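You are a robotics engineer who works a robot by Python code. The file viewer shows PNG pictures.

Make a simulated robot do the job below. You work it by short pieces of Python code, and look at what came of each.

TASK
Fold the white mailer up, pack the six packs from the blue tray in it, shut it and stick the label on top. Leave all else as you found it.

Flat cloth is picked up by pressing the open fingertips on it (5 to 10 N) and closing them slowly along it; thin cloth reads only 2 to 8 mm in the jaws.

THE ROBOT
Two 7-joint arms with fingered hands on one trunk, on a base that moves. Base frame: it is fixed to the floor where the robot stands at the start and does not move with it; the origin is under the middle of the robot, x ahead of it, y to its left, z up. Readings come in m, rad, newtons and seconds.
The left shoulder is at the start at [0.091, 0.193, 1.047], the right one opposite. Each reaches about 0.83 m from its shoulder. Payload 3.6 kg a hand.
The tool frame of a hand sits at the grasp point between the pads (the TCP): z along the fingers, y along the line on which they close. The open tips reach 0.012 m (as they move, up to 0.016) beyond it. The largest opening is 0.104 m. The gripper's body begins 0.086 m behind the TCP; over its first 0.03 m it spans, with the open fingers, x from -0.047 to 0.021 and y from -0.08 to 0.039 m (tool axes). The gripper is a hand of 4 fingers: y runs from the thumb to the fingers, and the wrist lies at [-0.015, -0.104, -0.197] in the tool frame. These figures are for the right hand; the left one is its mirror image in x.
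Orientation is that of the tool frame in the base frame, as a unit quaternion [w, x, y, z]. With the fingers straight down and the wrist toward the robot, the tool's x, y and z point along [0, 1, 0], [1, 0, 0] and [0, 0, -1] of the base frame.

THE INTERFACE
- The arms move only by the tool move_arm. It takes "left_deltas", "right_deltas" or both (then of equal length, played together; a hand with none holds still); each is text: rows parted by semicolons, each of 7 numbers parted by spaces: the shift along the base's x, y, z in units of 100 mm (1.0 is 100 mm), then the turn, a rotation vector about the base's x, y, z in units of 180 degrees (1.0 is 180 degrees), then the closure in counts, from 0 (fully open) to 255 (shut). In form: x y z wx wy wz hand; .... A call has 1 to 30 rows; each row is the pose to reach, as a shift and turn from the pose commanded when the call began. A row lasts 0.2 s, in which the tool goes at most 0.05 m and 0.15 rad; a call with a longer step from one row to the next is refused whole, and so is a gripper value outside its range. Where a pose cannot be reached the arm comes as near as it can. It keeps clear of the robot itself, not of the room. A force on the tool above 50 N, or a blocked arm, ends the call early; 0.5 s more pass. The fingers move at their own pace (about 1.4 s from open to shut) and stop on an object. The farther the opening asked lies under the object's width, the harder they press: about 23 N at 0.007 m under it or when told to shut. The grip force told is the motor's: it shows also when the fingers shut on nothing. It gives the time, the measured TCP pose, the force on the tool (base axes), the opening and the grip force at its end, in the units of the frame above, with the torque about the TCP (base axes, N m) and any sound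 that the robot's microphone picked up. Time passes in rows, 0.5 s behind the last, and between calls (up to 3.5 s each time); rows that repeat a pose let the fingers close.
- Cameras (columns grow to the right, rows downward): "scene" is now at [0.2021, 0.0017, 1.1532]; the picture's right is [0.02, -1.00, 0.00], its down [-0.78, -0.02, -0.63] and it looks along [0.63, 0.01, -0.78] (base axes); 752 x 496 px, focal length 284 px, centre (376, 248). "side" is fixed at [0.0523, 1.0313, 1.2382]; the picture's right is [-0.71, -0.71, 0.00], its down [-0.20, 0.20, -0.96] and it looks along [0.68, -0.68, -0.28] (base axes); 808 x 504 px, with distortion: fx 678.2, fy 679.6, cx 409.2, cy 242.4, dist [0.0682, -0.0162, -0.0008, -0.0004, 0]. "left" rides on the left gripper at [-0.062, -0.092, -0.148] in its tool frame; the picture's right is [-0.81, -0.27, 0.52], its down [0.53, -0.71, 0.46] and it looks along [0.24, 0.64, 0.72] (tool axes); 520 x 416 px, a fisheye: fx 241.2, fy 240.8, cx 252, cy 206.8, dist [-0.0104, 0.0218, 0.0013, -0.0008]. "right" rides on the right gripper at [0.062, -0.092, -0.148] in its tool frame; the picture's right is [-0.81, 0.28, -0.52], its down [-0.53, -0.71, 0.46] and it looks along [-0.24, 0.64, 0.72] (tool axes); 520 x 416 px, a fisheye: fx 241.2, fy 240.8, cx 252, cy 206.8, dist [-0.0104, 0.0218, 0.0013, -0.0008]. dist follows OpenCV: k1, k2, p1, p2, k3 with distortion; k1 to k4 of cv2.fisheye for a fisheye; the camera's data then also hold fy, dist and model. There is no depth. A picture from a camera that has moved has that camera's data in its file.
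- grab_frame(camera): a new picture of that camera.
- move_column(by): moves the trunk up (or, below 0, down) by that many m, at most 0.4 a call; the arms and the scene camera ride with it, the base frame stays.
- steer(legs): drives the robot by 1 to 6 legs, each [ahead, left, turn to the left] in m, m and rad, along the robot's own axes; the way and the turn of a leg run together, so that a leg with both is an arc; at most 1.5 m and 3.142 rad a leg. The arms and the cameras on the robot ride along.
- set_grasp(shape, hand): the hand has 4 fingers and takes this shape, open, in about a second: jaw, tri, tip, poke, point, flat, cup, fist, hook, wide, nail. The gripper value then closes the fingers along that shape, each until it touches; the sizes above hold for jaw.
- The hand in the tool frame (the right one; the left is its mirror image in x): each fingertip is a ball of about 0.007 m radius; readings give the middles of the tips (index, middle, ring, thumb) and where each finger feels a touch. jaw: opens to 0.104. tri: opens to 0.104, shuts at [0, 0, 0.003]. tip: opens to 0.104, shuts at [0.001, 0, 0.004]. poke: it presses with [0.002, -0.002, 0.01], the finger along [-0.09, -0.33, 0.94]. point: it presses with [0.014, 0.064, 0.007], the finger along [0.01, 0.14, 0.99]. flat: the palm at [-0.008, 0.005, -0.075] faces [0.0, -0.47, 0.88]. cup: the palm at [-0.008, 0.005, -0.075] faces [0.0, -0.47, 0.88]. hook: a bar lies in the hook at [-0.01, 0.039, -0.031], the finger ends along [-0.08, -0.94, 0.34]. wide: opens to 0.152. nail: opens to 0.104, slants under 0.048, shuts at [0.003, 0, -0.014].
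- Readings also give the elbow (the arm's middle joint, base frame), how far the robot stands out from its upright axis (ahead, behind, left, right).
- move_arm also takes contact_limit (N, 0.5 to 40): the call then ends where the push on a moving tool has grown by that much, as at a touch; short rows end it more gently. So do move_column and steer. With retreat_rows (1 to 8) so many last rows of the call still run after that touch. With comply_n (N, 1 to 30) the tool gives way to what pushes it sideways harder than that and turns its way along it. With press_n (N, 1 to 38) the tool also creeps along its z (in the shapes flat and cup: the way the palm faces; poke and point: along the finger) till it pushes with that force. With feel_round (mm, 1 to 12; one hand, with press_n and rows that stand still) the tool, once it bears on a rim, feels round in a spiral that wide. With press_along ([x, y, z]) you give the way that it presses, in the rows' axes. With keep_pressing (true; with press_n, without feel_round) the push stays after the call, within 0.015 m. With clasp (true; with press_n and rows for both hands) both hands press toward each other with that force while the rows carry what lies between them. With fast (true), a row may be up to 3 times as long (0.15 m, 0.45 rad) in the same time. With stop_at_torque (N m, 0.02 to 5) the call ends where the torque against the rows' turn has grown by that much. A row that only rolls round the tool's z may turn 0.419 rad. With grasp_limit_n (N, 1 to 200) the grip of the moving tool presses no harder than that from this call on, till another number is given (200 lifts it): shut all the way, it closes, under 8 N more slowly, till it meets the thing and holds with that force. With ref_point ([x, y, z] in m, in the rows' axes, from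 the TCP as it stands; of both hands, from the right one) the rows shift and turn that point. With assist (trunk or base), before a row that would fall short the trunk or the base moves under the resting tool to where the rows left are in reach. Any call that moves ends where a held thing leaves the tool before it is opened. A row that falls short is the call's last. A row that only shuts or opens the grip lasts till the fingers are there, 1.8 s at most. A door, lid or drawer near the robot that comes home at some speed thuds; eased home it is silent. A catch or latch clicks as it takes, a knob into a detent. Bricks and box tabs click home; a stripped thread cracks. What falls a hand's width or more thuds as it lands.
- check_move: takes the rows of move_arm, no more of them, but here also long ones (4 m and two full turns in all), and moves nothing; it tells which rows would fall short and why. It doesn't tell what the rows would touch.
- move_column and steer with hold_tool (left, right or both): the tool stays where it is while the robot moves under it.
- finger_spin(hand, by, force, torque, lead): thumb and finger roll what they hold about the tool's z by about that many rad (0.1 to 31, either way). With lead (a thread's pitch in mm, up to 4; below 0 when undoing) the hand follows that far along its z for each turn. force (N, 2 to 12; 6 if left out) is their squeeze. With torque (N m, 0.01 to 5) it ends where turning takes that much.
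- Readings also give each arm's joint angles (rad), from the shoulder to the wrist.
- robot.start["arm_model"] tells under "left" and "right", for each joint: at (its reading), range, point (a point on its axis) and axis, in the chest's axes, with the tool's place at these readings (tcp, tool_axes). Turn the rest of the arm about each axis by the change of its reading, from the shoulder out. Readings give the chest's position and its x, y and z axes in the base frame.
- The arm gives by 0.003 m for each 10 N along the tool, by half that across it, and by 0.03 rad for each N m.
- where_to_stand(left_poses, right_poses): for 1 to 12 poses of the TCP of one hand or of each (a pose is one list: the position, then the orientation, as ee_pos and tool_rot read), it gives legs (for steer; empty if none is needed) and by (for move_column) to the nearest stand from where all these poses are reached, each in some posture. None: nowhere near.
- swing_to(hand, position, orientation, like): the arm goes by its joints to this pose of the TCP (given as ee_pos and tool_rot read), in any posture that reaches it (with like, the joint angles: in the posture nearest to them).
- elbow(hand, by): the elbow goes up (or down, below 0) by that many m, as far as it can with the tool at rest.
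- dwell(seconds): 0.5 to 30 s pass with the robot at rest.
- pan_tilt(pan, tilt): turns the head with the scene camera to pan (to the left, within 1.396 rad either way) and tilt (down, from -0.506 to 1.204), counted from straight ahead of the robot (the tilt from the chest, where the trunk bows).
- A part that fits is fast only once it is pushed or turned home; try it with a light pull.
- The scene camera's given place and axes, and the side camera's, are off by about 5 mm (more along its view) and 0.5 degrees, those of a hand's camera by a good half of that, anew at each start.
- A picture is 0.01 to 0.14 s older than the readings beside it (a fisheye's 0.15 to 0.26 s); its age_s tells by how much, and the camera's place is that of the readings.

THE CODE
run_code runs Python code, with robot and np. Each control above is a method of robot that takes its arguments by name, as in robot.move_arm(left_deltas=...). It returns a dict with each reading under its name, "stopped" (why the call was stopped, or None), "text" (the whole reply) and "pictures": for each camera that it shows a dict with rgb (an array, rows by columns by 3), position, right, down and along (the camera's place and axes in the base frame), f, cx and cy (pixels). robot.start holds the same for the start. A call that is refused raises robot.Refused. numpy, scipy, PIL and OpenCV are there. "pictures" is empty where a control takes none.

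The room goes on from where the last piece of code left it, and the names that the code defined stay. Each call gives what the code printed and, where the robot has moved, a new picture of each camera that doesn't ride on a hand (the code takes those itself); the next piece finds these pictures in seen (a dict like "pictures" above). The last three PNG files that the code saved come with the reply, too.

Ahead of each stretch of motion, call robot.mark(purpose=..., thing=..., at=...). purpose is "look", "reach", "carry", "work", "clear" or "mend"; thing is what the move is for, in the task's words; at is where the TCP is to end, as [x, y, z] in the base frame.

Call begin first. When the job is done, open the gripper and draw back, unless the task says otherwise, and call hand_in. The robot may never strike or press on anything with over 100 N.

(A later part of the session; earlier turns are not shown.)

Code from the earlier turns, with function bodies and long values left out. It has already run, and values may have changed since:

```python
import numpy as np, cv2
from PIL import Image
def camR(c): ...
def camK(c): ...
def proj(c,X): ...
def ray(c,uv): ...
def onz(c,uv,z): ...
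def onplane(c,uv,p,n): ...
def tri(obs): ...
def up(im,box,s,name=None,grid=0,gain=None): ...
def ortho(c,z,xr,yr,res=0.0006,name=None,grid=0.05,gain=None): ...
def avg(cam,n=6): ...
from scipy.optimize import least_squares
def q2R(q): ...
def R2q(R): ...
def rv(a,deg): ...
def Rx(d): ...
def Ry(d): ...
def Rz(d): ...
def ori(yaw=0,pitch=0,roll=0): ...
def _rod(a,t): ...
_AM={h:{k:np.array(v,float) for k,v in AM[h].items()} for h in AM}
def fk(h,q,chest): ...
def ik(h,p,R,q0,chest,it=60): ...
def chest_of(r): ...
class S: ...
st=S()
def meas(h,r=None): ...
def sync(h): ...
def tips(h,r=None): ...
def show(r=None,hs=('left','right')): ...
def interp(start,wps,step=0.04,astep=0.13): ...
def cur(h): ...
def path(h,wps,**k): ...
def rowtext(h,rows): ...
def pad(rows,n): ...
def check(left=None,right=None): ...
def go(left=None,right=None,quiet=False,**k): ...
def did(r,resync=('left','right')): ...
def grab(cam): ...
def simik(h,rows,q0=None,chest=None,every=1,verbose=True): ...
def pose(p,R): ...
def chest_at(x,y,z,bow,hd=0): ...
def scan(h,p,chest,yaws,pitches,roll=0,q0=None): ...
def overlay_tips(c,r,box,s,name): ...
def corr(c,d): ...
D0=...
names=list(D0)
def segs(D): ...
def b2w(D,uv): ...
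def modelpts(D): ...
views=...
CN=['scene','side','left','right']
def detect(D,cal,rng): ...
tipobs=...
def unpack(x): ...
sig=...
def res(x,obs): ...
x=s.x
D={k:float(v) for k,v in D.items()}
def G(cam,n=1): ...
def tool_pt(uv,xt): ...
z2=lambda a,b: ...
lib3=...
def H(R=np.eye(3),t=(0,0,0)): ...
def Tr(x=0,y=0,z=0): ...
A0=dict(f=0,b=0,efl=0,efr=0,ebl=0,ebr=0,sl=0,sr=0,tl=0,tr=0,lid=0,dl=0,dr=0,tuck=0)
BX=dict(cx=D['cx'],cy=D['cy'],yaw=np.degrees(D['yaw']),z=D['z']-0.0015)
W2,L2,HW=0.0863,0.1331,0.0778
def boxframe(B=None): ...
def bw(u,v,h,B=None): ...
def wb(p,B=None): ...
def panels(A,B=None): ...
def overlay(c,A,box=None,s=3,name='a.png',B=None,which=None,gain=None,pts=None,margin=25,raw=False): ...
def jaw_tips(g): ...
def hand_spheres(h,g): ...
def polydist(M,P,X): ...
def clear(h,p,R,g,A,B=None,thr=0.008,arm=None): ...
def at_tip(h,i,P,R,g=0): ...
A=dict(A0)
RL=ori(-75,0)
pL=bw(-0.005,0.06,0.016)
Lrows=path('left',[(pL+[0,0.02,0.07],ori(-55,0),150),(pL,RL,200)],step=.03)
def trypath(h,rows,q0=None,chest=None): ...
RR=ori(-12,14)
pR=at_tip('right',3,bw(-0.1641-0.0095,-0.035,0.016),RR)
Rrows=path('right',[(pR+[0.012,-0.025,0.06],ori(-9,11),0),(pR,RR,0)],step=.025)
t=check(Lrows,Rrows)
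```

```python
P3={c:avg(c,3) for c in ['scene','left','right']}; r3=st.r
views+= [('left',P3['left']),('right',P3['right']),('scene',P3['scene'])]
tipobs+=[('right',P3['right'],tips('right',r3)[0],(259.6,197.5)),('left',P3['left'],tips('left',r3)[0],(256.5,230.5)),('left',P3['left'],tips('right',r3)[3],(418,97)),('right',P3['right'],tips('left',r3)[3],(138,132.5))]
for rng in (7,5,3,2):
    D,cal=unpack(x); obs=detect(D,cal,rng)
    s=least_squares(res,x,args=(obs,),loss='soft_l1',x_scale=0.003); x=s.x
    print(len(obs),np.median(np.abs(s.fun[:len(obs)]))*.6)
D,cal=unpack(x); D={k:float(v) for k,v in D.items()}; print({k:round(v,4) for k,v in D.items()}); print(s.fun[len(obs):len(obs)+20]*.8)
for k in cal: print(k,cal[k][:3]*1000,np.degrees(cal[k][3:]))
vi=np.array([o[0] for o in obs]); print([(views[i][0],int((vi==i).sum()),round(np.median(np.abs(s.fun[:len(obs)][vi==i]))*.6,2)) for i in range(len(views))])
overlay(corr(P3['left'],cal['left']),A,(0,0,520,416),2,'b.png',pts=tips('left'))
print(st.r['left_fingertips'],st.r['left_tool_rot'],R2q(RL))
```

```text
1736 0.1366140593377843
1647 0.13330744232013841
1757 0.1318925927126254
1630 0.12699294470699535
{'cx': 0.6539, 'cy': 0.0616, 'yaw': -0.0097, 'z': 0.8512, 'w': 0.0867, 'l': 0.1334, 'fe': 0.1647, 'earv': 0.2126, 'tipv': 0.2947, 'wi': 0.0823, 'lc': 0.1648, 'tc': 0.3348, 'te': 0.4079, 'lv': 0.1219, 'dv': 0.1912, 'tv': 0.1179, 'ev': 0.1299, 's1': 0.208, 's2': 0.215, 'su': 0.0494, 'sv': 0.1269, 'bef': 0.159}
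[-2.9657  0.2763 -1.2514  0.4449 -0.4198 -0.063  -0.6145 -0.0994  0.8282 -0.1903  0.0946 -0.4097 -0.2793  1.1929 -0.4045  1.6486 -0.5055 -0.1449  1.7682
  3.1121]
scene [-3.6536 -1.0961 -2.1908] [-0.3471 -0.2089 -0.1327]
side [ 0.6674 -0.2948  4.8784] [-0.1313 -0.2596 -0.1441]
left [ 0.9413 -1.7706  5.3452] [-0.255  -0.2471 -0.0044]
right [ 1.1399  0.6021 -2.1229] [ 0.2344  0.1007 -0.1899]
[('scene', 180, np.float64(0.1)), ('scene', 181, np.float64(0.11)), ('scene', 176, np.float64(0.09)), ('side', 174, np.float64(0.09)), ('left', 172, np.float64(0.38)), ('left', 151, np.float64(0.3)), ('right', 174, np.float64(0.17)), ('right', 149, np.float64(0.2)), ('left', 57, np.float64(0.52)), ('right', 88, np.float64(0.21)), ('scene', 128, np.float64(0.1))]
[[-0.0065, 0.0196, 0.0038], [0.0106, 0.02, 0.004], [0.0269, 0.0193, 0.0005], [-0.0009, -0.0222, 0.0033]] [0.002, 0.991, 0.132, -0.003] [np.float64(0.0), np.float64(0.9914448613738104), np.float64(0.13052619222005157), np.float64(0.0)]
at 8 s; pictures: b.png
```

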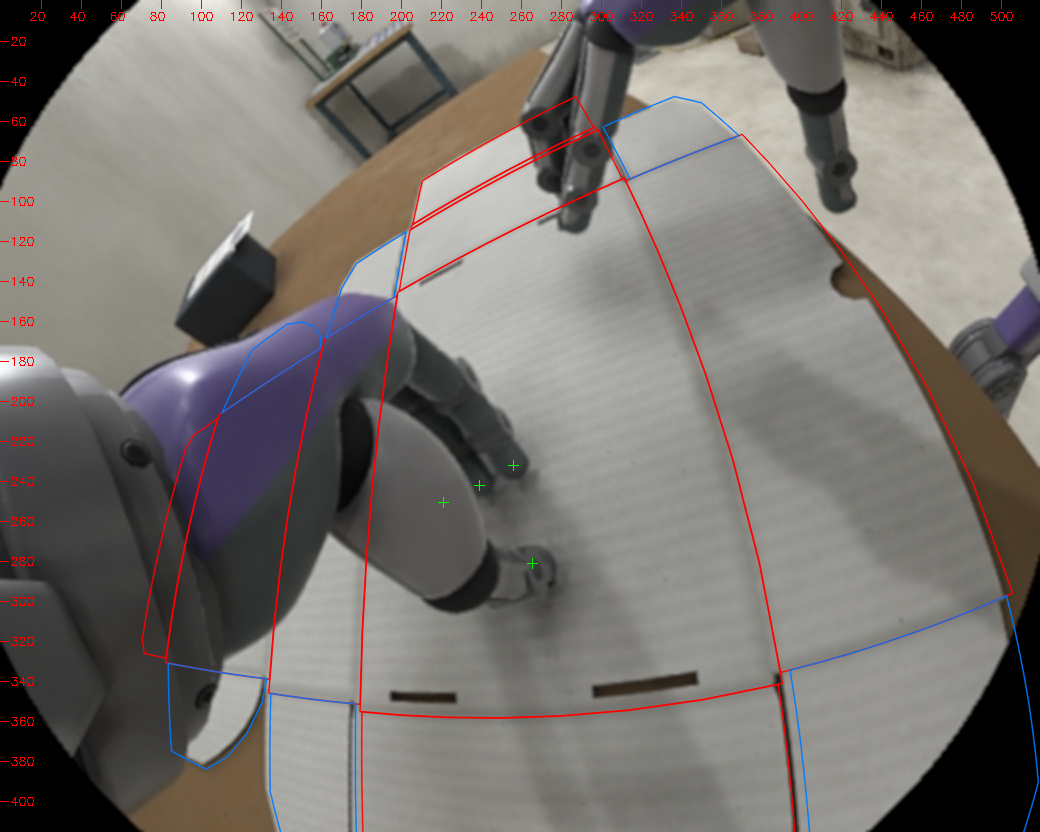

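```python
NV=len(views); nx=len(names)+24
def res2(y,obs):
    D,cal=unpack(y[:nx]); ev=y[nx:].reshape(NV,6); P,N,T=modelpts(D); W=b2w(D,P)
    C=[corr(corr(c0,cal[cn]),ev[i]) for i,(cn,c0) in enumerate(views)]; U=[proj(c,W) for c in C]
    vi=np.array([o[0] for o in obs]); pi=np.array([o[1] for o in obs]); uu=np.array([o[2] for o in obs]); nn=np.array([o[3] for o in obs])
    r=list(((np.array(U)[vi,pi]-uu)*nn).sum(1)/0.8)
    for cn,c0,X,u in tipobs: r+=list((proj(corr(c0,cal[cn]),X)[0]-u)/1.0)
    for cn in CN: r+=list(cal[cn]/sig[cn])
    for i,(cn,c0) in enumerate(views): r+=list(ev[i]/({'scene':[.0007]*3+[.001]*3,'side':[1e-4]*6}.get(cn,[.0015]*3+[.003]*3)))
    r+=[(D[k]-D0[k])/0.02 for k in names]+[(D['z']-0.854)/0.0008]
    return np.array(r)
y=np.r_[x,np.zeros(NV*6)]
s=least_squares(res2,y,args=(obs,),loss='soft_l1',x_scale=0.003); y=s.x
D,cal=unpack(y[:nx]); D={k:float(v) for k,v in D.items()}; print({k:round(v,4) for k,v in D.items()})
for k in cal: print(k,cal[k][:3]*1000,np.degrees(cal[k][3:]))
print(np.round(y[nx:].reshape(NV,6)*[1000,1000,1000,57,57,57],2))
BX.update(cx=D['cx'],cy=D['cy'],z=D['z']-0.0015)
robot.mark(purpose='work',thing='white mailer',at=[0.647,0.121,0.865])
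r=go(left=[cur('left')]*8,press_n=14,keep_pressing=True)
print(wb(tips('left')))
```

```text
{'cx': 0.6525, 'cy': 0.0621, 'yaw': -0.0108, 'z': 0.8526, 'w': 0.0866, 'l': 0.1334, 'fe': 0.1648, 'earv': 0.2125, 'tipv': 0.2944, 'wi': 0.0824, 'lc': 0.1646, 'tc': 0.3342, 'te': 0.4072, 'lv': 0.1218, 'dv': 0.191, 'tv': 0.1177, 'ev': 0.1299, 's1': 0.208, 's2': 0.215, 'su': 0.0511, 'sv': 0.1268, 'bef': 0.159}
scene [-4.6556 -0.8254 -3.8057] [-0.3512 -0.193  -0.0919]
side [-0.2051 -0.5863  5.4765] [-0.1042 -0.1627 -0.1316]
left [-0.1593 -0.1306  5.0991] [-0.0805 -0.072  -0.1607]
right [ 1.0615  0.656  -3.8164] [ 0.0207  0.1571 -0.186 ]
[[ 0.13 -0.16  0.01  0.    0.    0.01]
 [ 0.19  0.03  0.07 -0.    0.01  0.01]
 [ 0.13  0.05 -0.02  0.    0.01  0.  ]
 [-0.   -0.    0.    0.   -0.   -0.  ]
 [ 0.7   1.56  0.25  0.01  0.02  0.08]
 [-0.87  0.17  1.56  0.04  0.03  0.07]
 [ 0.11 -0.79 -1.9   0.09 -0.04 -0.04]
 [-0.52 -1.76 -0.08 -0.   -0.03 -0.01]
 [ 0.7  -1.8  -1.81 -0.08 -0.04 -0.2 ]
 [ 0.17 -0.44 -0.58  0.09  0.06  0.02]
 [ 0.1  -0.01  0.04 -0.    0.01 -0.01]]
t 10.0 stopped: None
  left p [0.6496 0.1177 0.8654] F [0.6, -3.0, 14.8] T [0.17, 0.11, 0.0] w 0.0229 gf 0.0 q [1.302, 0.586, -1.045, 1.454, 1.417, -1.079, -0.684]
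  extra {'left_mean force': [-0.13, -1.13, 13.73], 'left_still pressing with': 14, 'left_touch': [[-0.0099, 0.0248, 0.0133], None, None, [-0.0024, -0.0264, 0.0133]], 'right_mean force': [-0.1, 0.02, 0.06], "left joints allow a turn about the tool's z of": [1.396, -2.269]}
[[-0.003   0.0312  0.0094]
 [ 0.0124  0.0393  0.009 ]
 [ 0.0276  0.0448  0.0145]
 [-0.0089  0.0778  0.0093]]
at 10 s; pictures: scene, side
```

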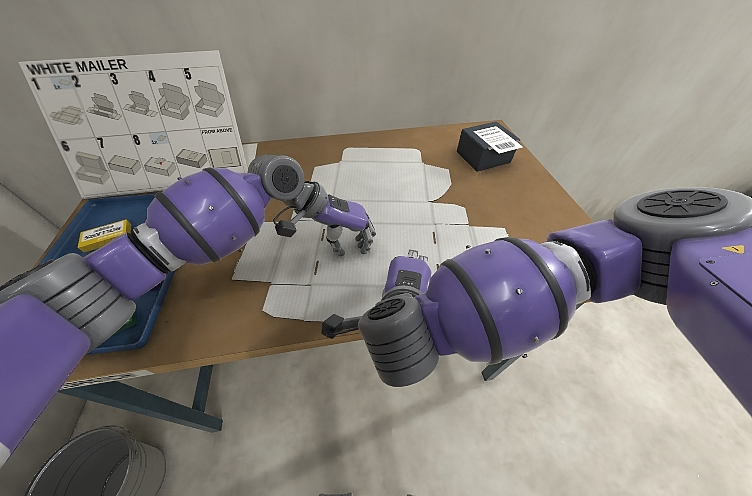

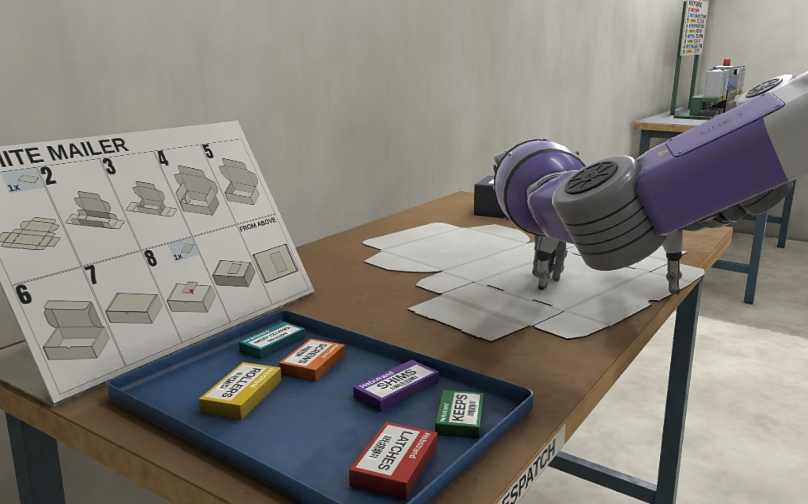

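```python
def refit(cams=('scene','side','right'),sel=None,apply=True):
    global views
    old=views; out={}
    ims={cn:avg(cn,2) for cn in cams}
    for group in [[c] for c in cams]+[list(cams)]:
        views=[(cn,ims[cn]) for cn in group]; Dn=dict(D); Dn.update(cx=BX['cx'],cy=BX['cy'],yaw=np.radians(BX['yaw']))
        for rng in (6,3,2):
            ob=detect(Dn,cal,rng); P,N,T=modelpts(Dn)
            if sel: ob=[o for o in ob if sel(P[o[1]])]
            def f(v):
                Dn.update(cx=v[0],cy=v[1],yaw=v[2]); W=b2w(Dn,P); U=[proj(corr(c0,cal[cn]),W) for cn,c0 in views]
                return np.array([(U[vi][i]-u)@n/0.4 for vi,i,u,n in ob])
            s=least_squares(f,[Dn['cx'],Dn['cy'],Dn['yaw']],loss='cauchy',x_scale=.003); f(s.x)
        print(group,len(ob),np.round(s.x[:2],4),round(np.degrees(s.x[2]),2),'med',round(np.median(np.abs(s.fun))*.4,2))
    views=old
    if apply: BX.update(cx=s.x[0],cy=s.x[1],yaw=np.degrees(s.x[2]))
refit()
print(wb(tips('right')))
```

```text
['scene'] 136 [0.6524 0.0626] -0.63 med 0.1
['side'] 149 [0.6525 0.0622] -0.62 med 0.1
['right'] 88 [0.6499 0.0605] -0.12 med 0.71
['scene', 'side', 'right'] 364 [0.6523 0.0625] -0.62 med 0.11
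[[-0.0607 -0.0496  0.044 ]
 [-0.0637 -0.0655  0.0436]
 [-0.0676 -0.0835  0.0479]
 [-0.1738 -0.0341  0.0167]]
at 10 s; pictures: none, as the robot has not moved
```

```python
robot.mark(purpose='reach',thing='front wall of the mailer',at=[float(v) for v in st.cmd['right'][0]+[0,0,-0.01]])
p=st.cmd['right'][0]
r=go(right=path('right',[(p+[-0.001,0,-0.007],None,None),(p+[-0.001,0,-0.014],None,None,4)]),contact_limit=2)
print(wb(tips('right'))[3],tips('right')[3])
```

```text
t 11.5 stopped: None
  right p [0.5321 0.0208 0.872 ] F [-0.6, -0.5, 0.1] T [0.01, -0.01, -0.01] w 0.1039 gf 0.1 q [1.749, 0.325, -2.08, 2.169, -2.794, 1.794, -0.908]
  extra {'left_still pressing with': 14, 'left_touch': [[-0.0093, 0.0186, 0.0122], None, None, [-0.0041, -0.0225, 0.0128]], "right joints allow a turn about the tool's z of": [5.236, -0.349]}
[-0.1753 -0.0328  0.0045] [0.4766 0.0316 0.8557]
at 12 s; pictures: scene, side
```

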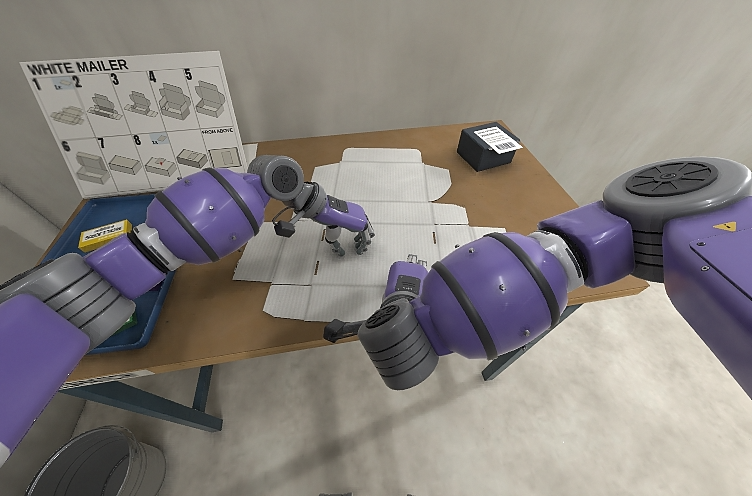

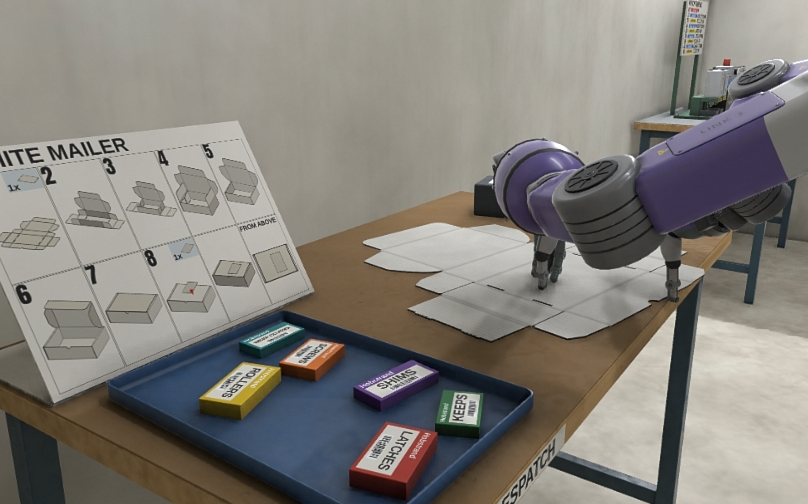

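```python
cl=G('left',3); cr=G('right',3); cs=G('side',3)
def around(c,X,hw,s,name,Aq=None,raw=False,gain=None,pts=None):
    u=proj(c,X)[0]; h_,w_=c['rgb'].shape[:2]
    box=(int(max(0,u[0]-hw)),int(max(0,u[1]-hw*.8)),int(min(w_,u[0]+hw)),int(min(h_,u[1]+hw*.8)))
    return overlay(c,Aq or A,box,s,name,raw=raw,gain=gain,pts=pts)
T=tips('right')[3]
o=[around(c,T,40,8,None,raw=True,pts=[T],gain=(0,200)) for c in (cl,cr,cs)]
Image.fromarray(np.hstack(o)).save('a.png')
```

```text
at 12 s; pictures: a.png
```

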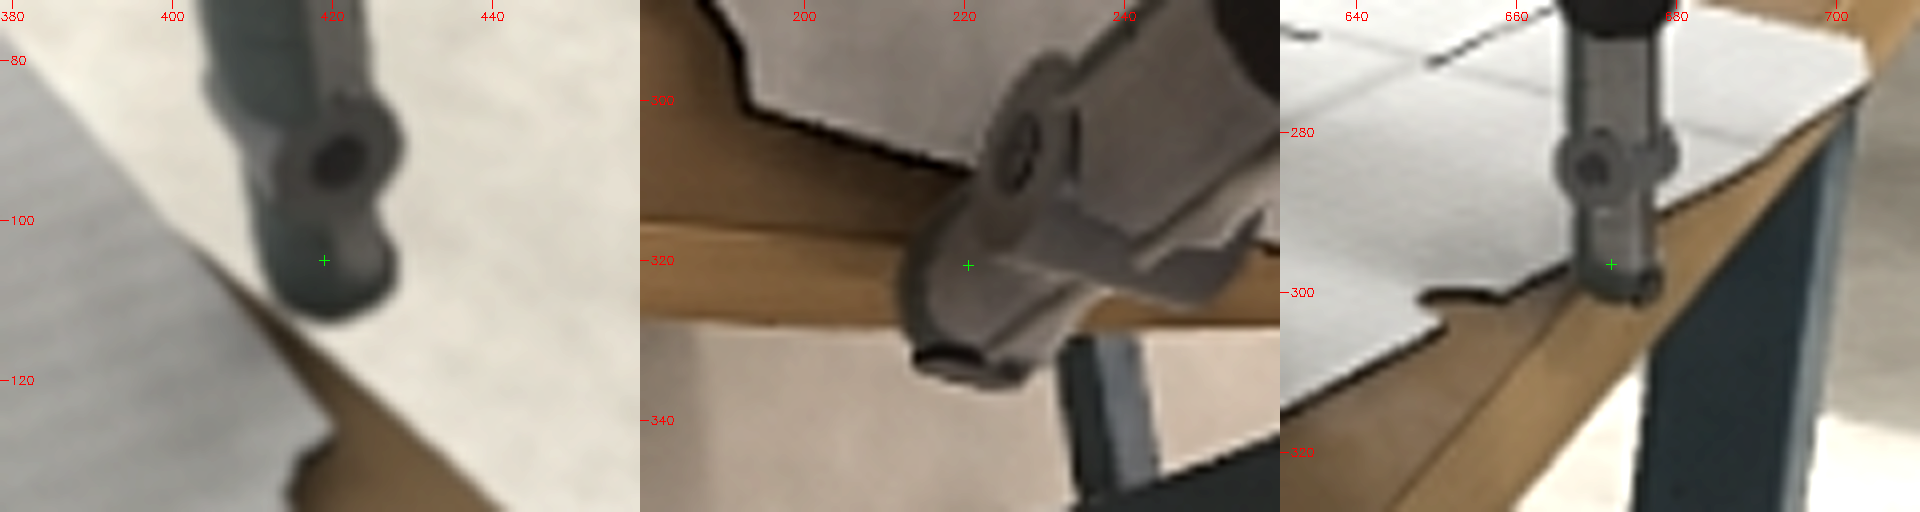

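```python
robot.mark(purpose='work',thing='front wall of the mailer',at=[float(v) for v in st.cmd['right'][0]+[0.006,0,0]])
p=st.cmd['right'][0]
r=go(right=path('right',[(p+[0.011,0,0.0],None,None,6)]),contact_limit=4)
def touches(h,r=None):
    r=r or st.r; p,R=meas(h,r); T=tips(h,r); out={}
    for i,t in enumerate(r.get(h+'_touch') or []):
        if t is not None: w=p+R@np.array(t); out[['index','middle','ring','thumb'][i]]=(np.round(wb(w),4),np.round(w-T[i],4))
    return out
print(wb(tips('right'))[3],tips('right')[3],touches('right'),st.r['right_fingertips'])
```

```text
t 13.1 stopped: None
  right p [0.5428 0.0198 0.8718] F [-2.2, 0.2, 3.2] T [0.07, 0.19, 0.02] w 0.1038 gf 0.1 q [1.847, 0.283, -2.161, 2.142, -2.719, 1.716, -0.833]
  extra {'left_still pressing with': 14, 'left_touch': [None, None, None, [-0.0024, -0.0235, 0.0118]], 'right_touch': [None, None, None, [-0.0003, -0.0606, 0.0063]], "right joints allow a turn about the tool's z of": [5.236, -0.349]}
[-0.1674 -0.0325  0.0055] [0.4845 0.0318 0.8566] {'thumb': (array([-0.1654, -0.0333,  0.0003]), array([ 0.002 , -0.0008, -0.0052]))} [[0.0059, 0.0584, 0.0032], [-0.0103, 0.0584, 0.0036], [-0.0287, 0.0591, -0.0005], [0.0, -0.0614, 0.0008]]
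at 13 s; pictures: scene, side
```

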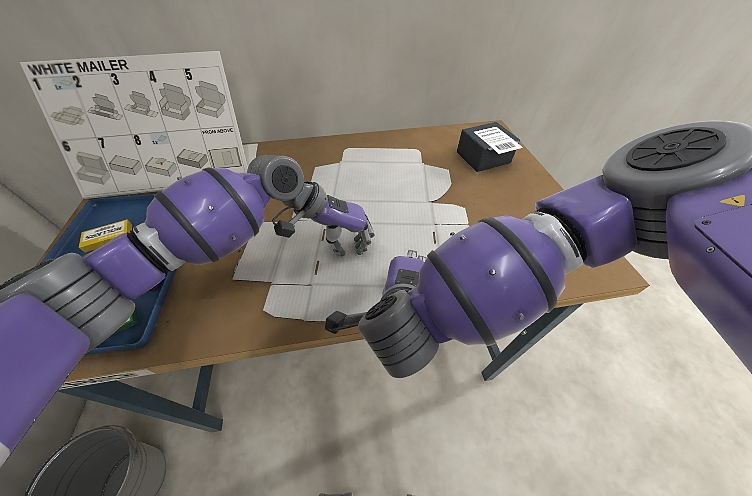

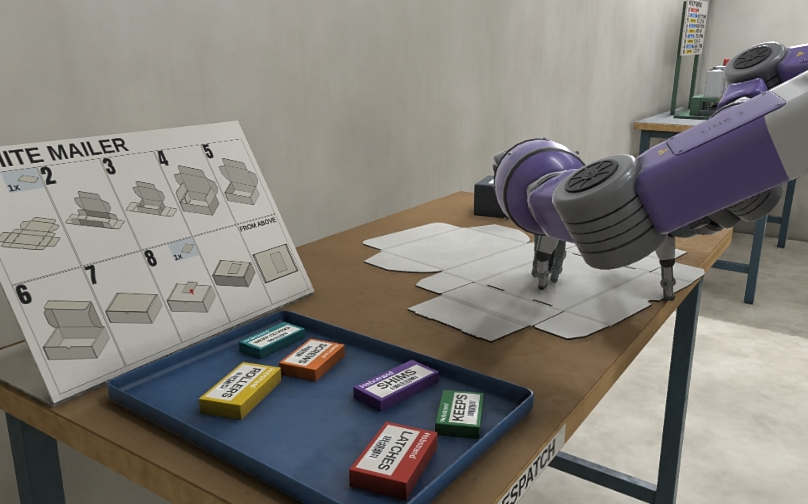

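```python
robot.mark(purpose='mend',thing='front wall of the mailer',at=[float(v) for v in st.cmd['right'][0]+[0,0,-0.003]])
p=st.cmd['right'][0]
r=go(right=path('right',[(p+[-0.0085,0,0.0],None,None,1),(p+[-0.0085,0,-0.0035],None,None,2)]))
print(wb(tips('right'))[3],tips('right')[3],touches('right'),st.r['right_fingertips'][3])
```

```text
t 14.1 stopped: None
  right p [0.5344 0.0209 0.8713] F [0.5, 0.0, 7.9] T [0.07, 0.37, 0.02] w 0.0977 gf 0.0 q [1.836, 0.278, -2.162, 2.159, -2.723, 1.738, -0.817]
  extra {'left_still pressing with': 14, 'left_touch': [[-0.0091, 0.0185, 0.0118], None, None, [-0.0019, -0.023, 0.012]], 'right_touch': [None, None, None, [0.0006, -0.0573, 0.0077]], "right joints allow a turn about the tool's z of": [5.236, -0.349]}
[-0.1711 -0.0323  0.0052] [0.4808 0.032  0.8563] {'thumb': (array([-0.1702, -0.0318, -0.0006]), array([ 0.0009,  0.0005, -0.0058]))} [-0.0001, -0.0567, 0.0019]
at 14 s; pictures: scene, side
```

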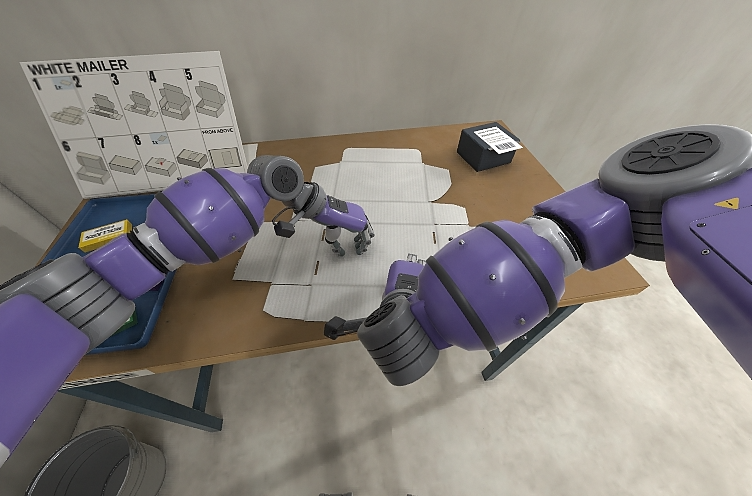

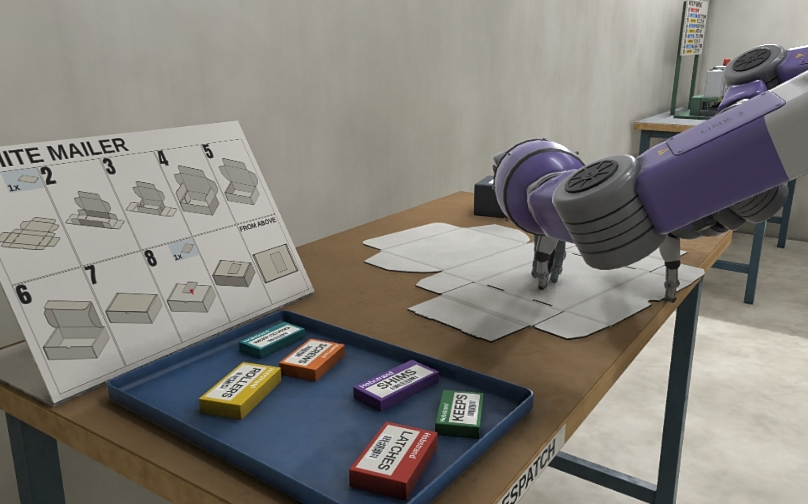

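```python
def trio(X,hw=40,s=8,cams=('left','right','side'),name='a.png',raw=True,gain=(0,200),pts=None,Aq=None,n=3):
    o=[around(G(c,n),X,hw if np.isscalar(hw) else hw[i],s if np.isscalar(s) else s[i],None,Aq,raw=raw,pts=pts,gain=gain) for i,c in enumerate(cams)]
    Hh=max(a.shape[0] for a in o); o=[np.pad(a,((0,Hh-a.shape[0]),(0,4),(0,0))) for a in o]
    Image.fromarray(np.hstack(o)).save(name)
T=tips('right')[3]; trio(T,pts=[T,bw(-.1647,-.032,.0025),bw(-.1647,-.012,.0025),bw(-.1647,-.012,-.0005)])
```

```text
at 14 s; pictures: a.png
```

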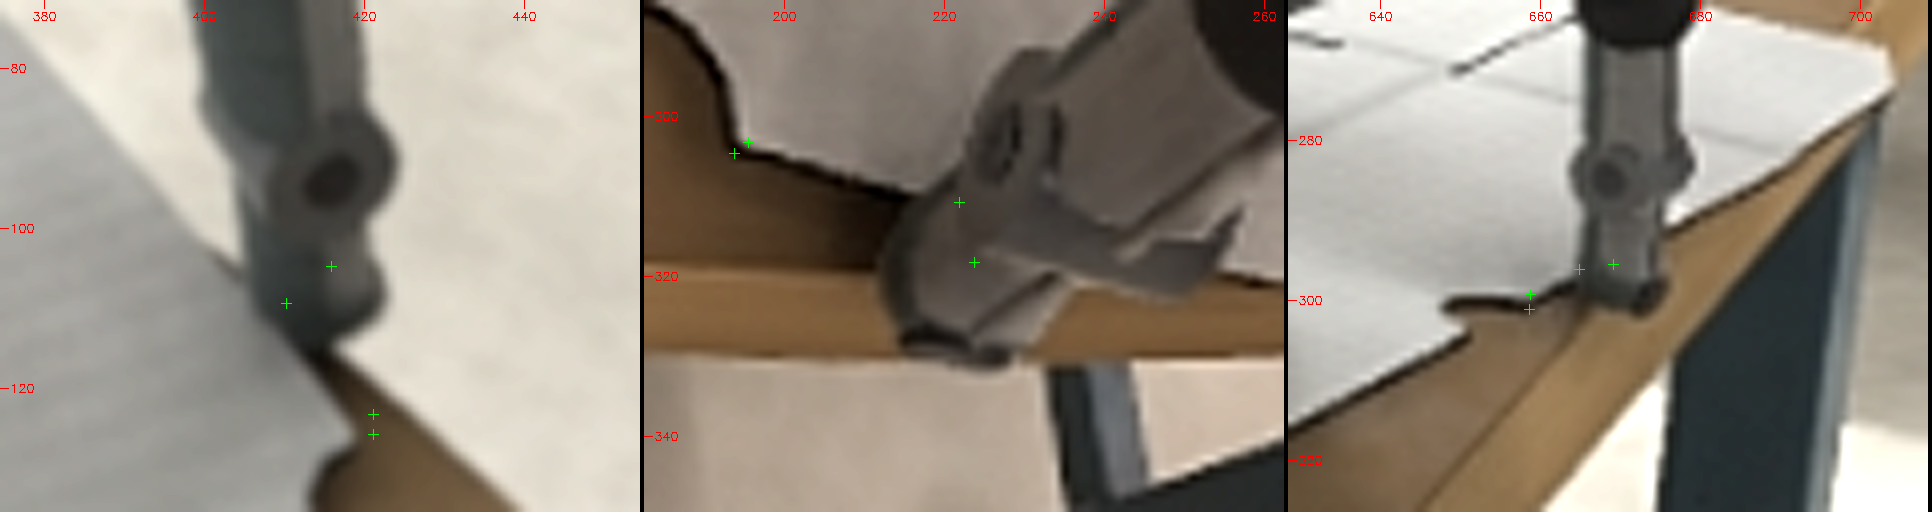

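```python
robot.mark(purpose='work',thing='front wall of the mailer',at=[0.548,0.02,0.885])
p=st.cmd['right'][0]
r=go(right=path('right',[(p+[0.007,0,0.0015],None,None,2),(p+[0.0135,0,0.003],None,None,2)]))
print(wb(tips('right'))[3],touches('right'),st.r['right_fingertips'][3])
pe=st.cmd['right'][0].copy()
```

```text
t 15.5 stopped: None
  right p [0.5449 0.0188 0.8706] F [-6.6, -0.5, 3.7] T [0.05, 0.34, 0.08] w 0.0976 gf 0.1 q [1.852, 0.288, -2.161, 2.135, -2.716, 1.7, -0.84]
  extra {'left_still pressing with': 14, 'left_touch': [[-0.01, 0.0171, 0.012], None, None, [-0.0042, -0.0189, 0.0122]], 'right_touch': [None, None, None, [0.0008, -0.0598, 0.0043]], "right joints allow a turn about the tool's z of": [5.236, -0.349]}
[-0.1671 -0.033   0.005 ] {'thumb': (array([-0.1629, -0.0333,  0.0015]), array([ 0.0042, -0.0003, -0.0035]))} [0.0002, -0.063, -0.0001]
at 16 s; pictures: scene, side
```

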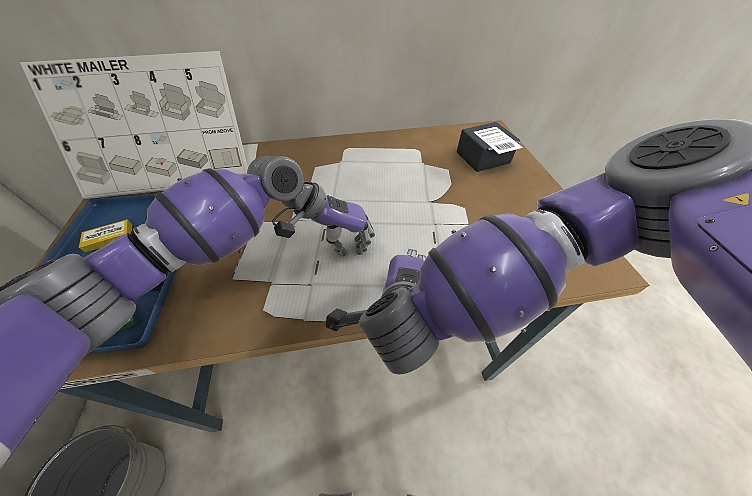

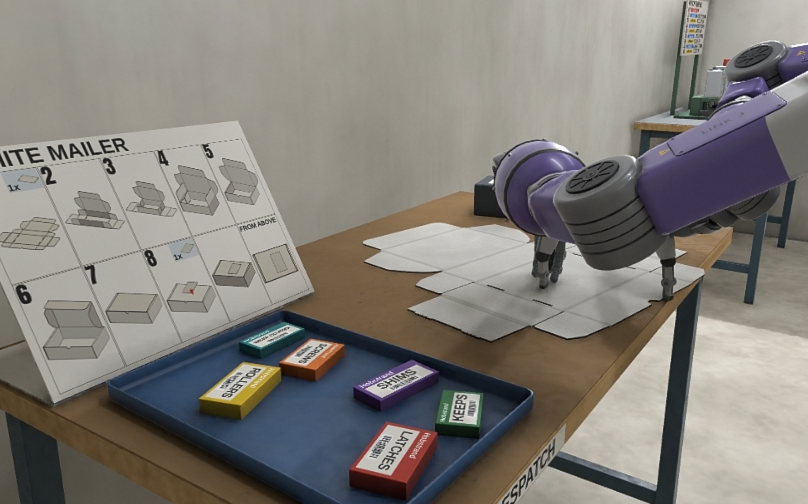

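```python
Rr=st.cmd['right'][1]
def fw(th,extra=0): t=np.radians(th); return pe+np.array([0.077*(1-np.cos(t))+extra*np.cos(t),0,0.077*np.sin(t)-extra*np.sin(t)])
r=go(right=[(fw(a,0.001),Rr,0) for a in (2,5,9,14,20)])
print(wb(tips('right'))[3],touches('right'),st.r['right_fingertips'][3])
trio(tips('right')[3],hw=70,s=4.5)
```

```text
t 19.3 stopped: None
  right p [0.5543 0.0185 0.8955] F [-0.6, -0.2, -0.7] T [0.0, -0.01, -0.01] w 0.103 gf 0.1 q [1.899, 0.3, -2.121, 2.162, -2.674, 1.719, -0.862]
  extra {'left_still pressing with': 14, 'left_touch': [[-0.01, 0.0194, 0.0124], None, None, [-0.0039, -0.0232, 0.0119]], "right joints allow a turn about the tool's z of": [5.236, -0.524]}
[-0.1527 -0.0341  0.0276] {} [-0.0001, -0.0587, 0.0024]
at 19 s; pictures: scene, side, a.png
```

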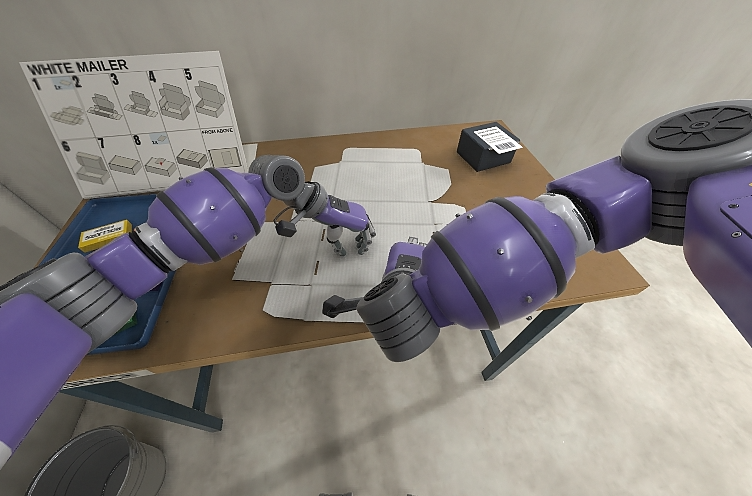

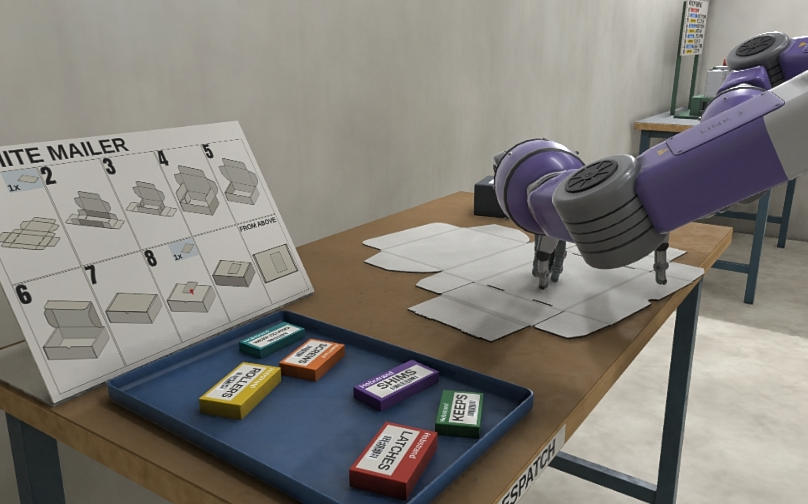

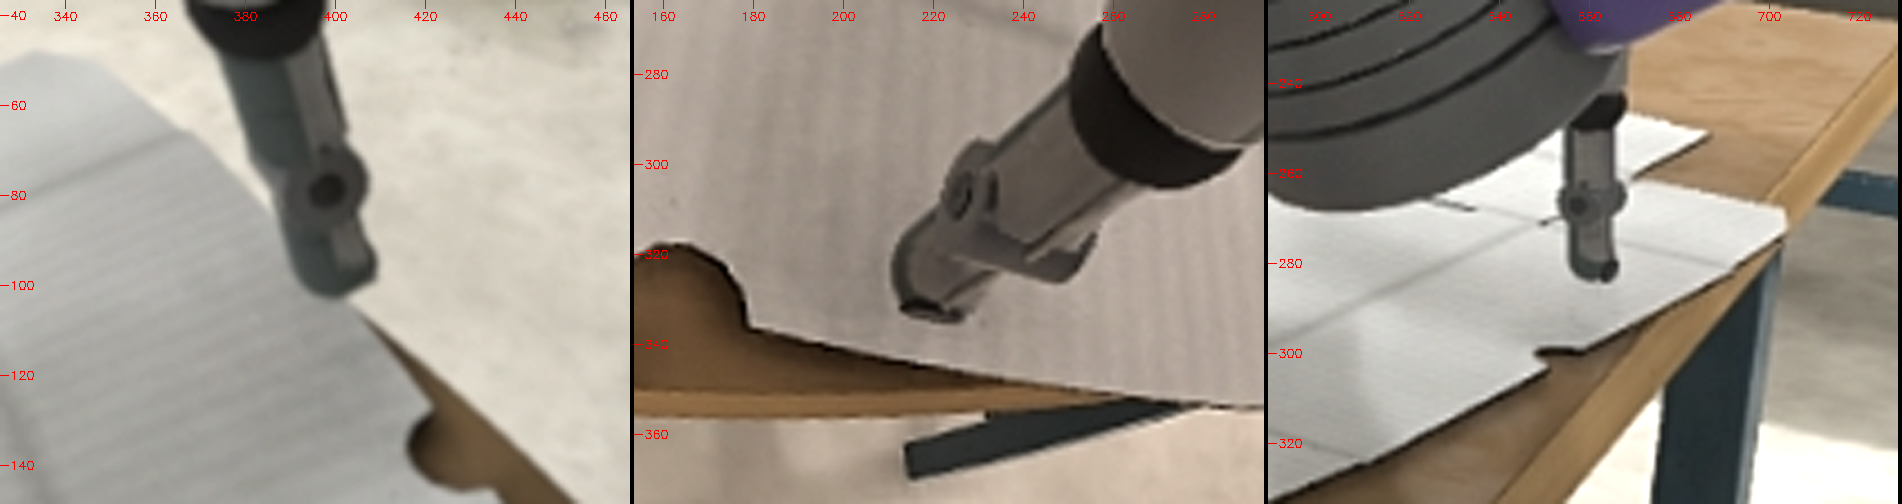

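```python
cr=G('right',6); pl,Rl=meas('left')
def rect_view(c,p,R,xt,yr,zr,res=0.00015,name=None,gain=(0,180),pts=None):
    ys=np.arange(yr[0],yr[1],res); zs=np.arange(zr[0],zr[1],res); Z,Y=np.meshgrid(zs,ys,indexing='ij')
    X=p+np.c_[np.full(Y.size,xt),Y.ravel(),Z.ravel()]@R.T
    uv=proj(c,X).reshape(len(zs),len(ys),2).astype(np.float32); o=cv2.remap(c['rgb'],uv[...,0],uv[...,1],cv2.INTER_CUBIC)
    o=np.clip((o.astype(float)-gain[0])*255/(gain[1]-gain[0]),0,255).astype(np.uint8)
    for y_ in np.arange(np.ceil(yr[0]*100),yr[1]*100)/100:
        cv2.putText(o,'%.2f'%y_,(int((y_-yr[0])/res)-14,12),0,.4,(255,0,0),1)
        for z_ in np.arange(np.ceil(zr[0]*100),zr[1]*100)/100:
            cv2.drawMarker(o,(int((y_-yr[0])/res),int((z_-zr[0])/res)),(255,0,0),0,5,1); cv2.putText(o,'%.2f'%z_,(0,int((z_-zr[0])/res)+4),0,.4,(255,0,0),1)
    for t in (pts or []): cv2.circle(o,(int((t[1]-yr[0])/res),int((t[2]-zr[0])/res)),int(.006/res),(0,255,0),1)
    if name: Image.fromarray(o).save(name)
    return o
ft=st.r['left_fingertips']; print(ft)
rect_view(cr,pl,Rl,-0.004,(-0.08,0.07),(-0.12,0.025),name='a.png',pts=[ft[0],ft[3]])
refit(('scene','side'))
```

```text
[[-0.0064, 0.0181, 0.0043], [0.0111, 0.018, 0.004], [0.0269, 0.0189, -0.0001], [0.0001, -0.0203, 0.0031]]
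['scene'] 122 [0.6529 0.0626] -0.58 med 0.1
['side'] 155 [0.653  0.0618] -0.48 med 0.11
['scene', 'side'] 277 [0.6529 0.0624] -0.55 med 0.1
at 19 s; pictures: a.png
```

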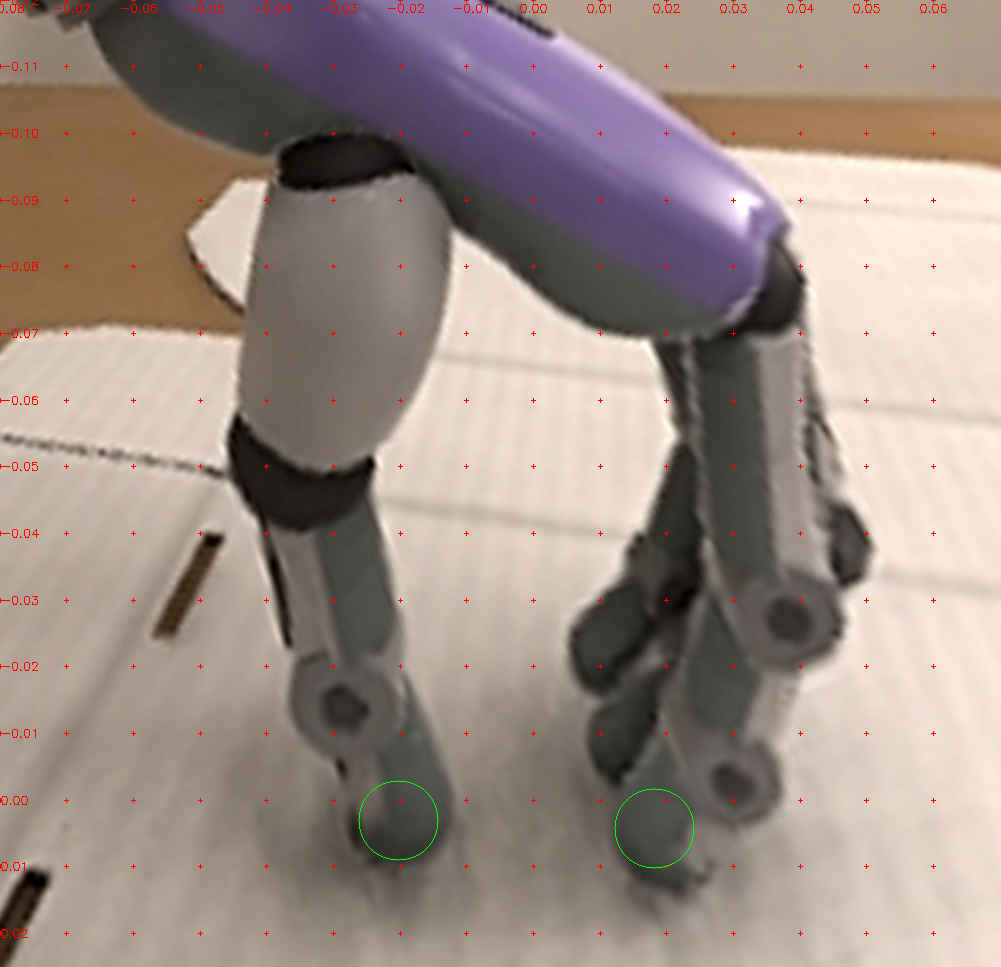

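```python
BX['z']=0.852
RR=ori(-10,20); g=130
w1=at_tip('right',3,bw(-0.180,-0.112,0.018),RR,g); w2=at_tip('right',3,bw(-0.178,-0.114,-0.012),RR,g)
rows=path('right',[(w1,RR,g,4),(w2,RR,g,3)])
def fball(th,v=-0.114,d=0.003):
    t=np.radians(th)
    if th<=55:
        E=np.array([-0.0866-0.078*np.cos(t)-0.0015*np.sin(t),0.078*np.sin(t)-0.0015*np.cos(t)]); C=E+0.011*np.array([.485,-.875])-(0.0068-d)*np.array([.875,.485])
    else: C=np.array([-0.0866,0])+0.066*np.array([-np.cos(t),np.sin(t)])+(0.008-0.0015)*np.array([-np.sin(t),-np.cos(t)])
    return bw(C[0],v,C[1])
arc=[(at_tip('right',3,fball(a),RR,g),RR,g) for a in (0,5,12,20,30,42,55,68,80,92,104,115)]
print(trypath('right',rows+arc)[0]); t=check(right=rows+arc)
if 'fall short' not in t:
    robot.mark(purpose='mend',thing='front wall of the mailer',at=[float(v) for v in w2])
    go(right=rows)
    print(wb(tips('right')),touches('right'),st.r['right_fingertips'][3])
    T=tips('right')[3]; trio(T,pts=[T],hw=50,s=6)
```

```text
err 0.002 1.3 margin [0.87 0.62 0.01 0.11 0.01 0.19 2.07] elb [ 0.46 -0.28  1.24]
check: right hand would fall short: row 7, 8 (row 7: joint 3, 5 at its end (1 is at the shoulder); short by 0.01 m and 0.0 rad; another posture of the arm reaches the last pose; with assist the robot looks for a place from which the rows are in reach)
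right fingertips at the last pose, as now bent (base frame): [[0.673, -0.059, 0.946], [0.672, -0.076, 0.946], [0.667, -0.092, 0.949], [0.564, -0.046, 0.907]]
at 19 s; pictures: scene, side
```

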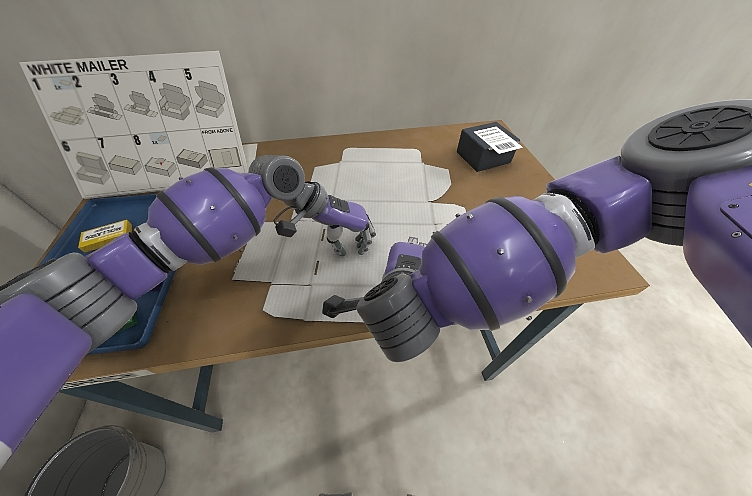

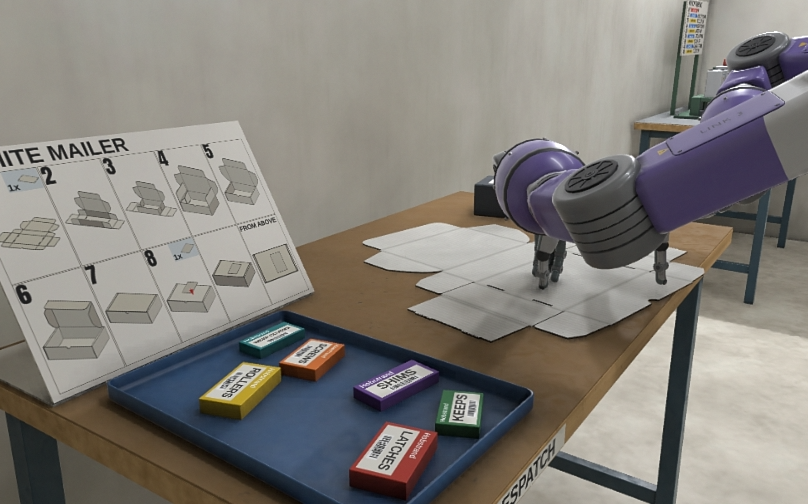

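```python
for yw,pt in [(-25,17),(-35,17),(-45,20),(-25,14)]:
    RR=ori(yw,pt); g=135
    w1=at_tip('right',3,bw(-0.180,-0.112,0.018),RR,g); w2=at_tip('right',3,bw(-0.178,-0.114,-0.012),RR,g)
    rows=path('right',[(w1,RR,g,4),(w2,RR,g,3)])
    arc=[(at_tip('right',3,fball(a),RR,g),RR,g) for a in (0,5,12,20,30,42,55,68,80,92,104,115)]
    m=trypath('right',rows+arc)[0]; t=robot.check_move(right_deltas=rowtext('right',rows+arc))['text']; print(yw,pt,m,t[:120],clear('right',w2,RR,g,A))
    if 'fall short' not in t: break
robot.mark(purpose='mend',thing='front wall of the mailer',at=[float(v) for v in w2])
if 'fall short' not in t:
    go(right=rows)
    print(wb(tips('right')),touches('right'),st.r['right_fingertips'][3])
    T=tips('right')[3]; trio(T,pts=[T],hw=50,s=6)
```

```text
-25 17 err 0.000 0.0 margin [0.79 0.61 0.1  0.17 0.2  0.09 2.24] elb [ 0.47 -0.24  1.26] every row is in reach
right fingertips at the last pose, as now bent (base frame): [[0.669, -0.081, 0.941], [0.663, -0.0 index/f:-2 thumb/f:8 index/efr:-3 middle/efr:-3 ring/efr:1 index/table:0 middle/table:-0 ring/table:4 thumb/table:-18
t 21.2 stopped: None
  right p [ 0.5007 -0.0619  0.8536] F [-0.4, 1.3, 4.2] T [-0.06, -0.12, 0.03] w 0.049 gf 0.0 q [1.885, 0.271, -2.405, 2.267, -2.669, 1.885, -0.424]
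  extra {'left_still pressing with': 14, 'left_touch': [[-0.0101, 0.0183, 0.0119], None, None, [-0.0028, -0.0224, 0.0119]], 'right_touch': [[0.0097, 0.0325, 0.0124], [-0.0085, 0.0301, 0.0112], None, None], "right joints allow a turn about the tool's z of": [5.061, -0.349]}
[[-0.1203 -0.1334  0.0067]
 [-0.1268 -0.1494  0.0084]
 [-0.1338 -0.1624  0.0111]
 [-0.1788 -0.1144 -0.0111]] {'index': (array([-0.1154, -0.1311, -0.0005]), array([ 0.0049,  0.0023, -0.0072])), 'middle': (array([-0.1252, -0.1466, -0.0001]), array([ 0.0017,  0.0027, -0.0085]))} [-0.001, -0.0324, 0.0031]
at 21 s; pictures: scene, side, a.png
```

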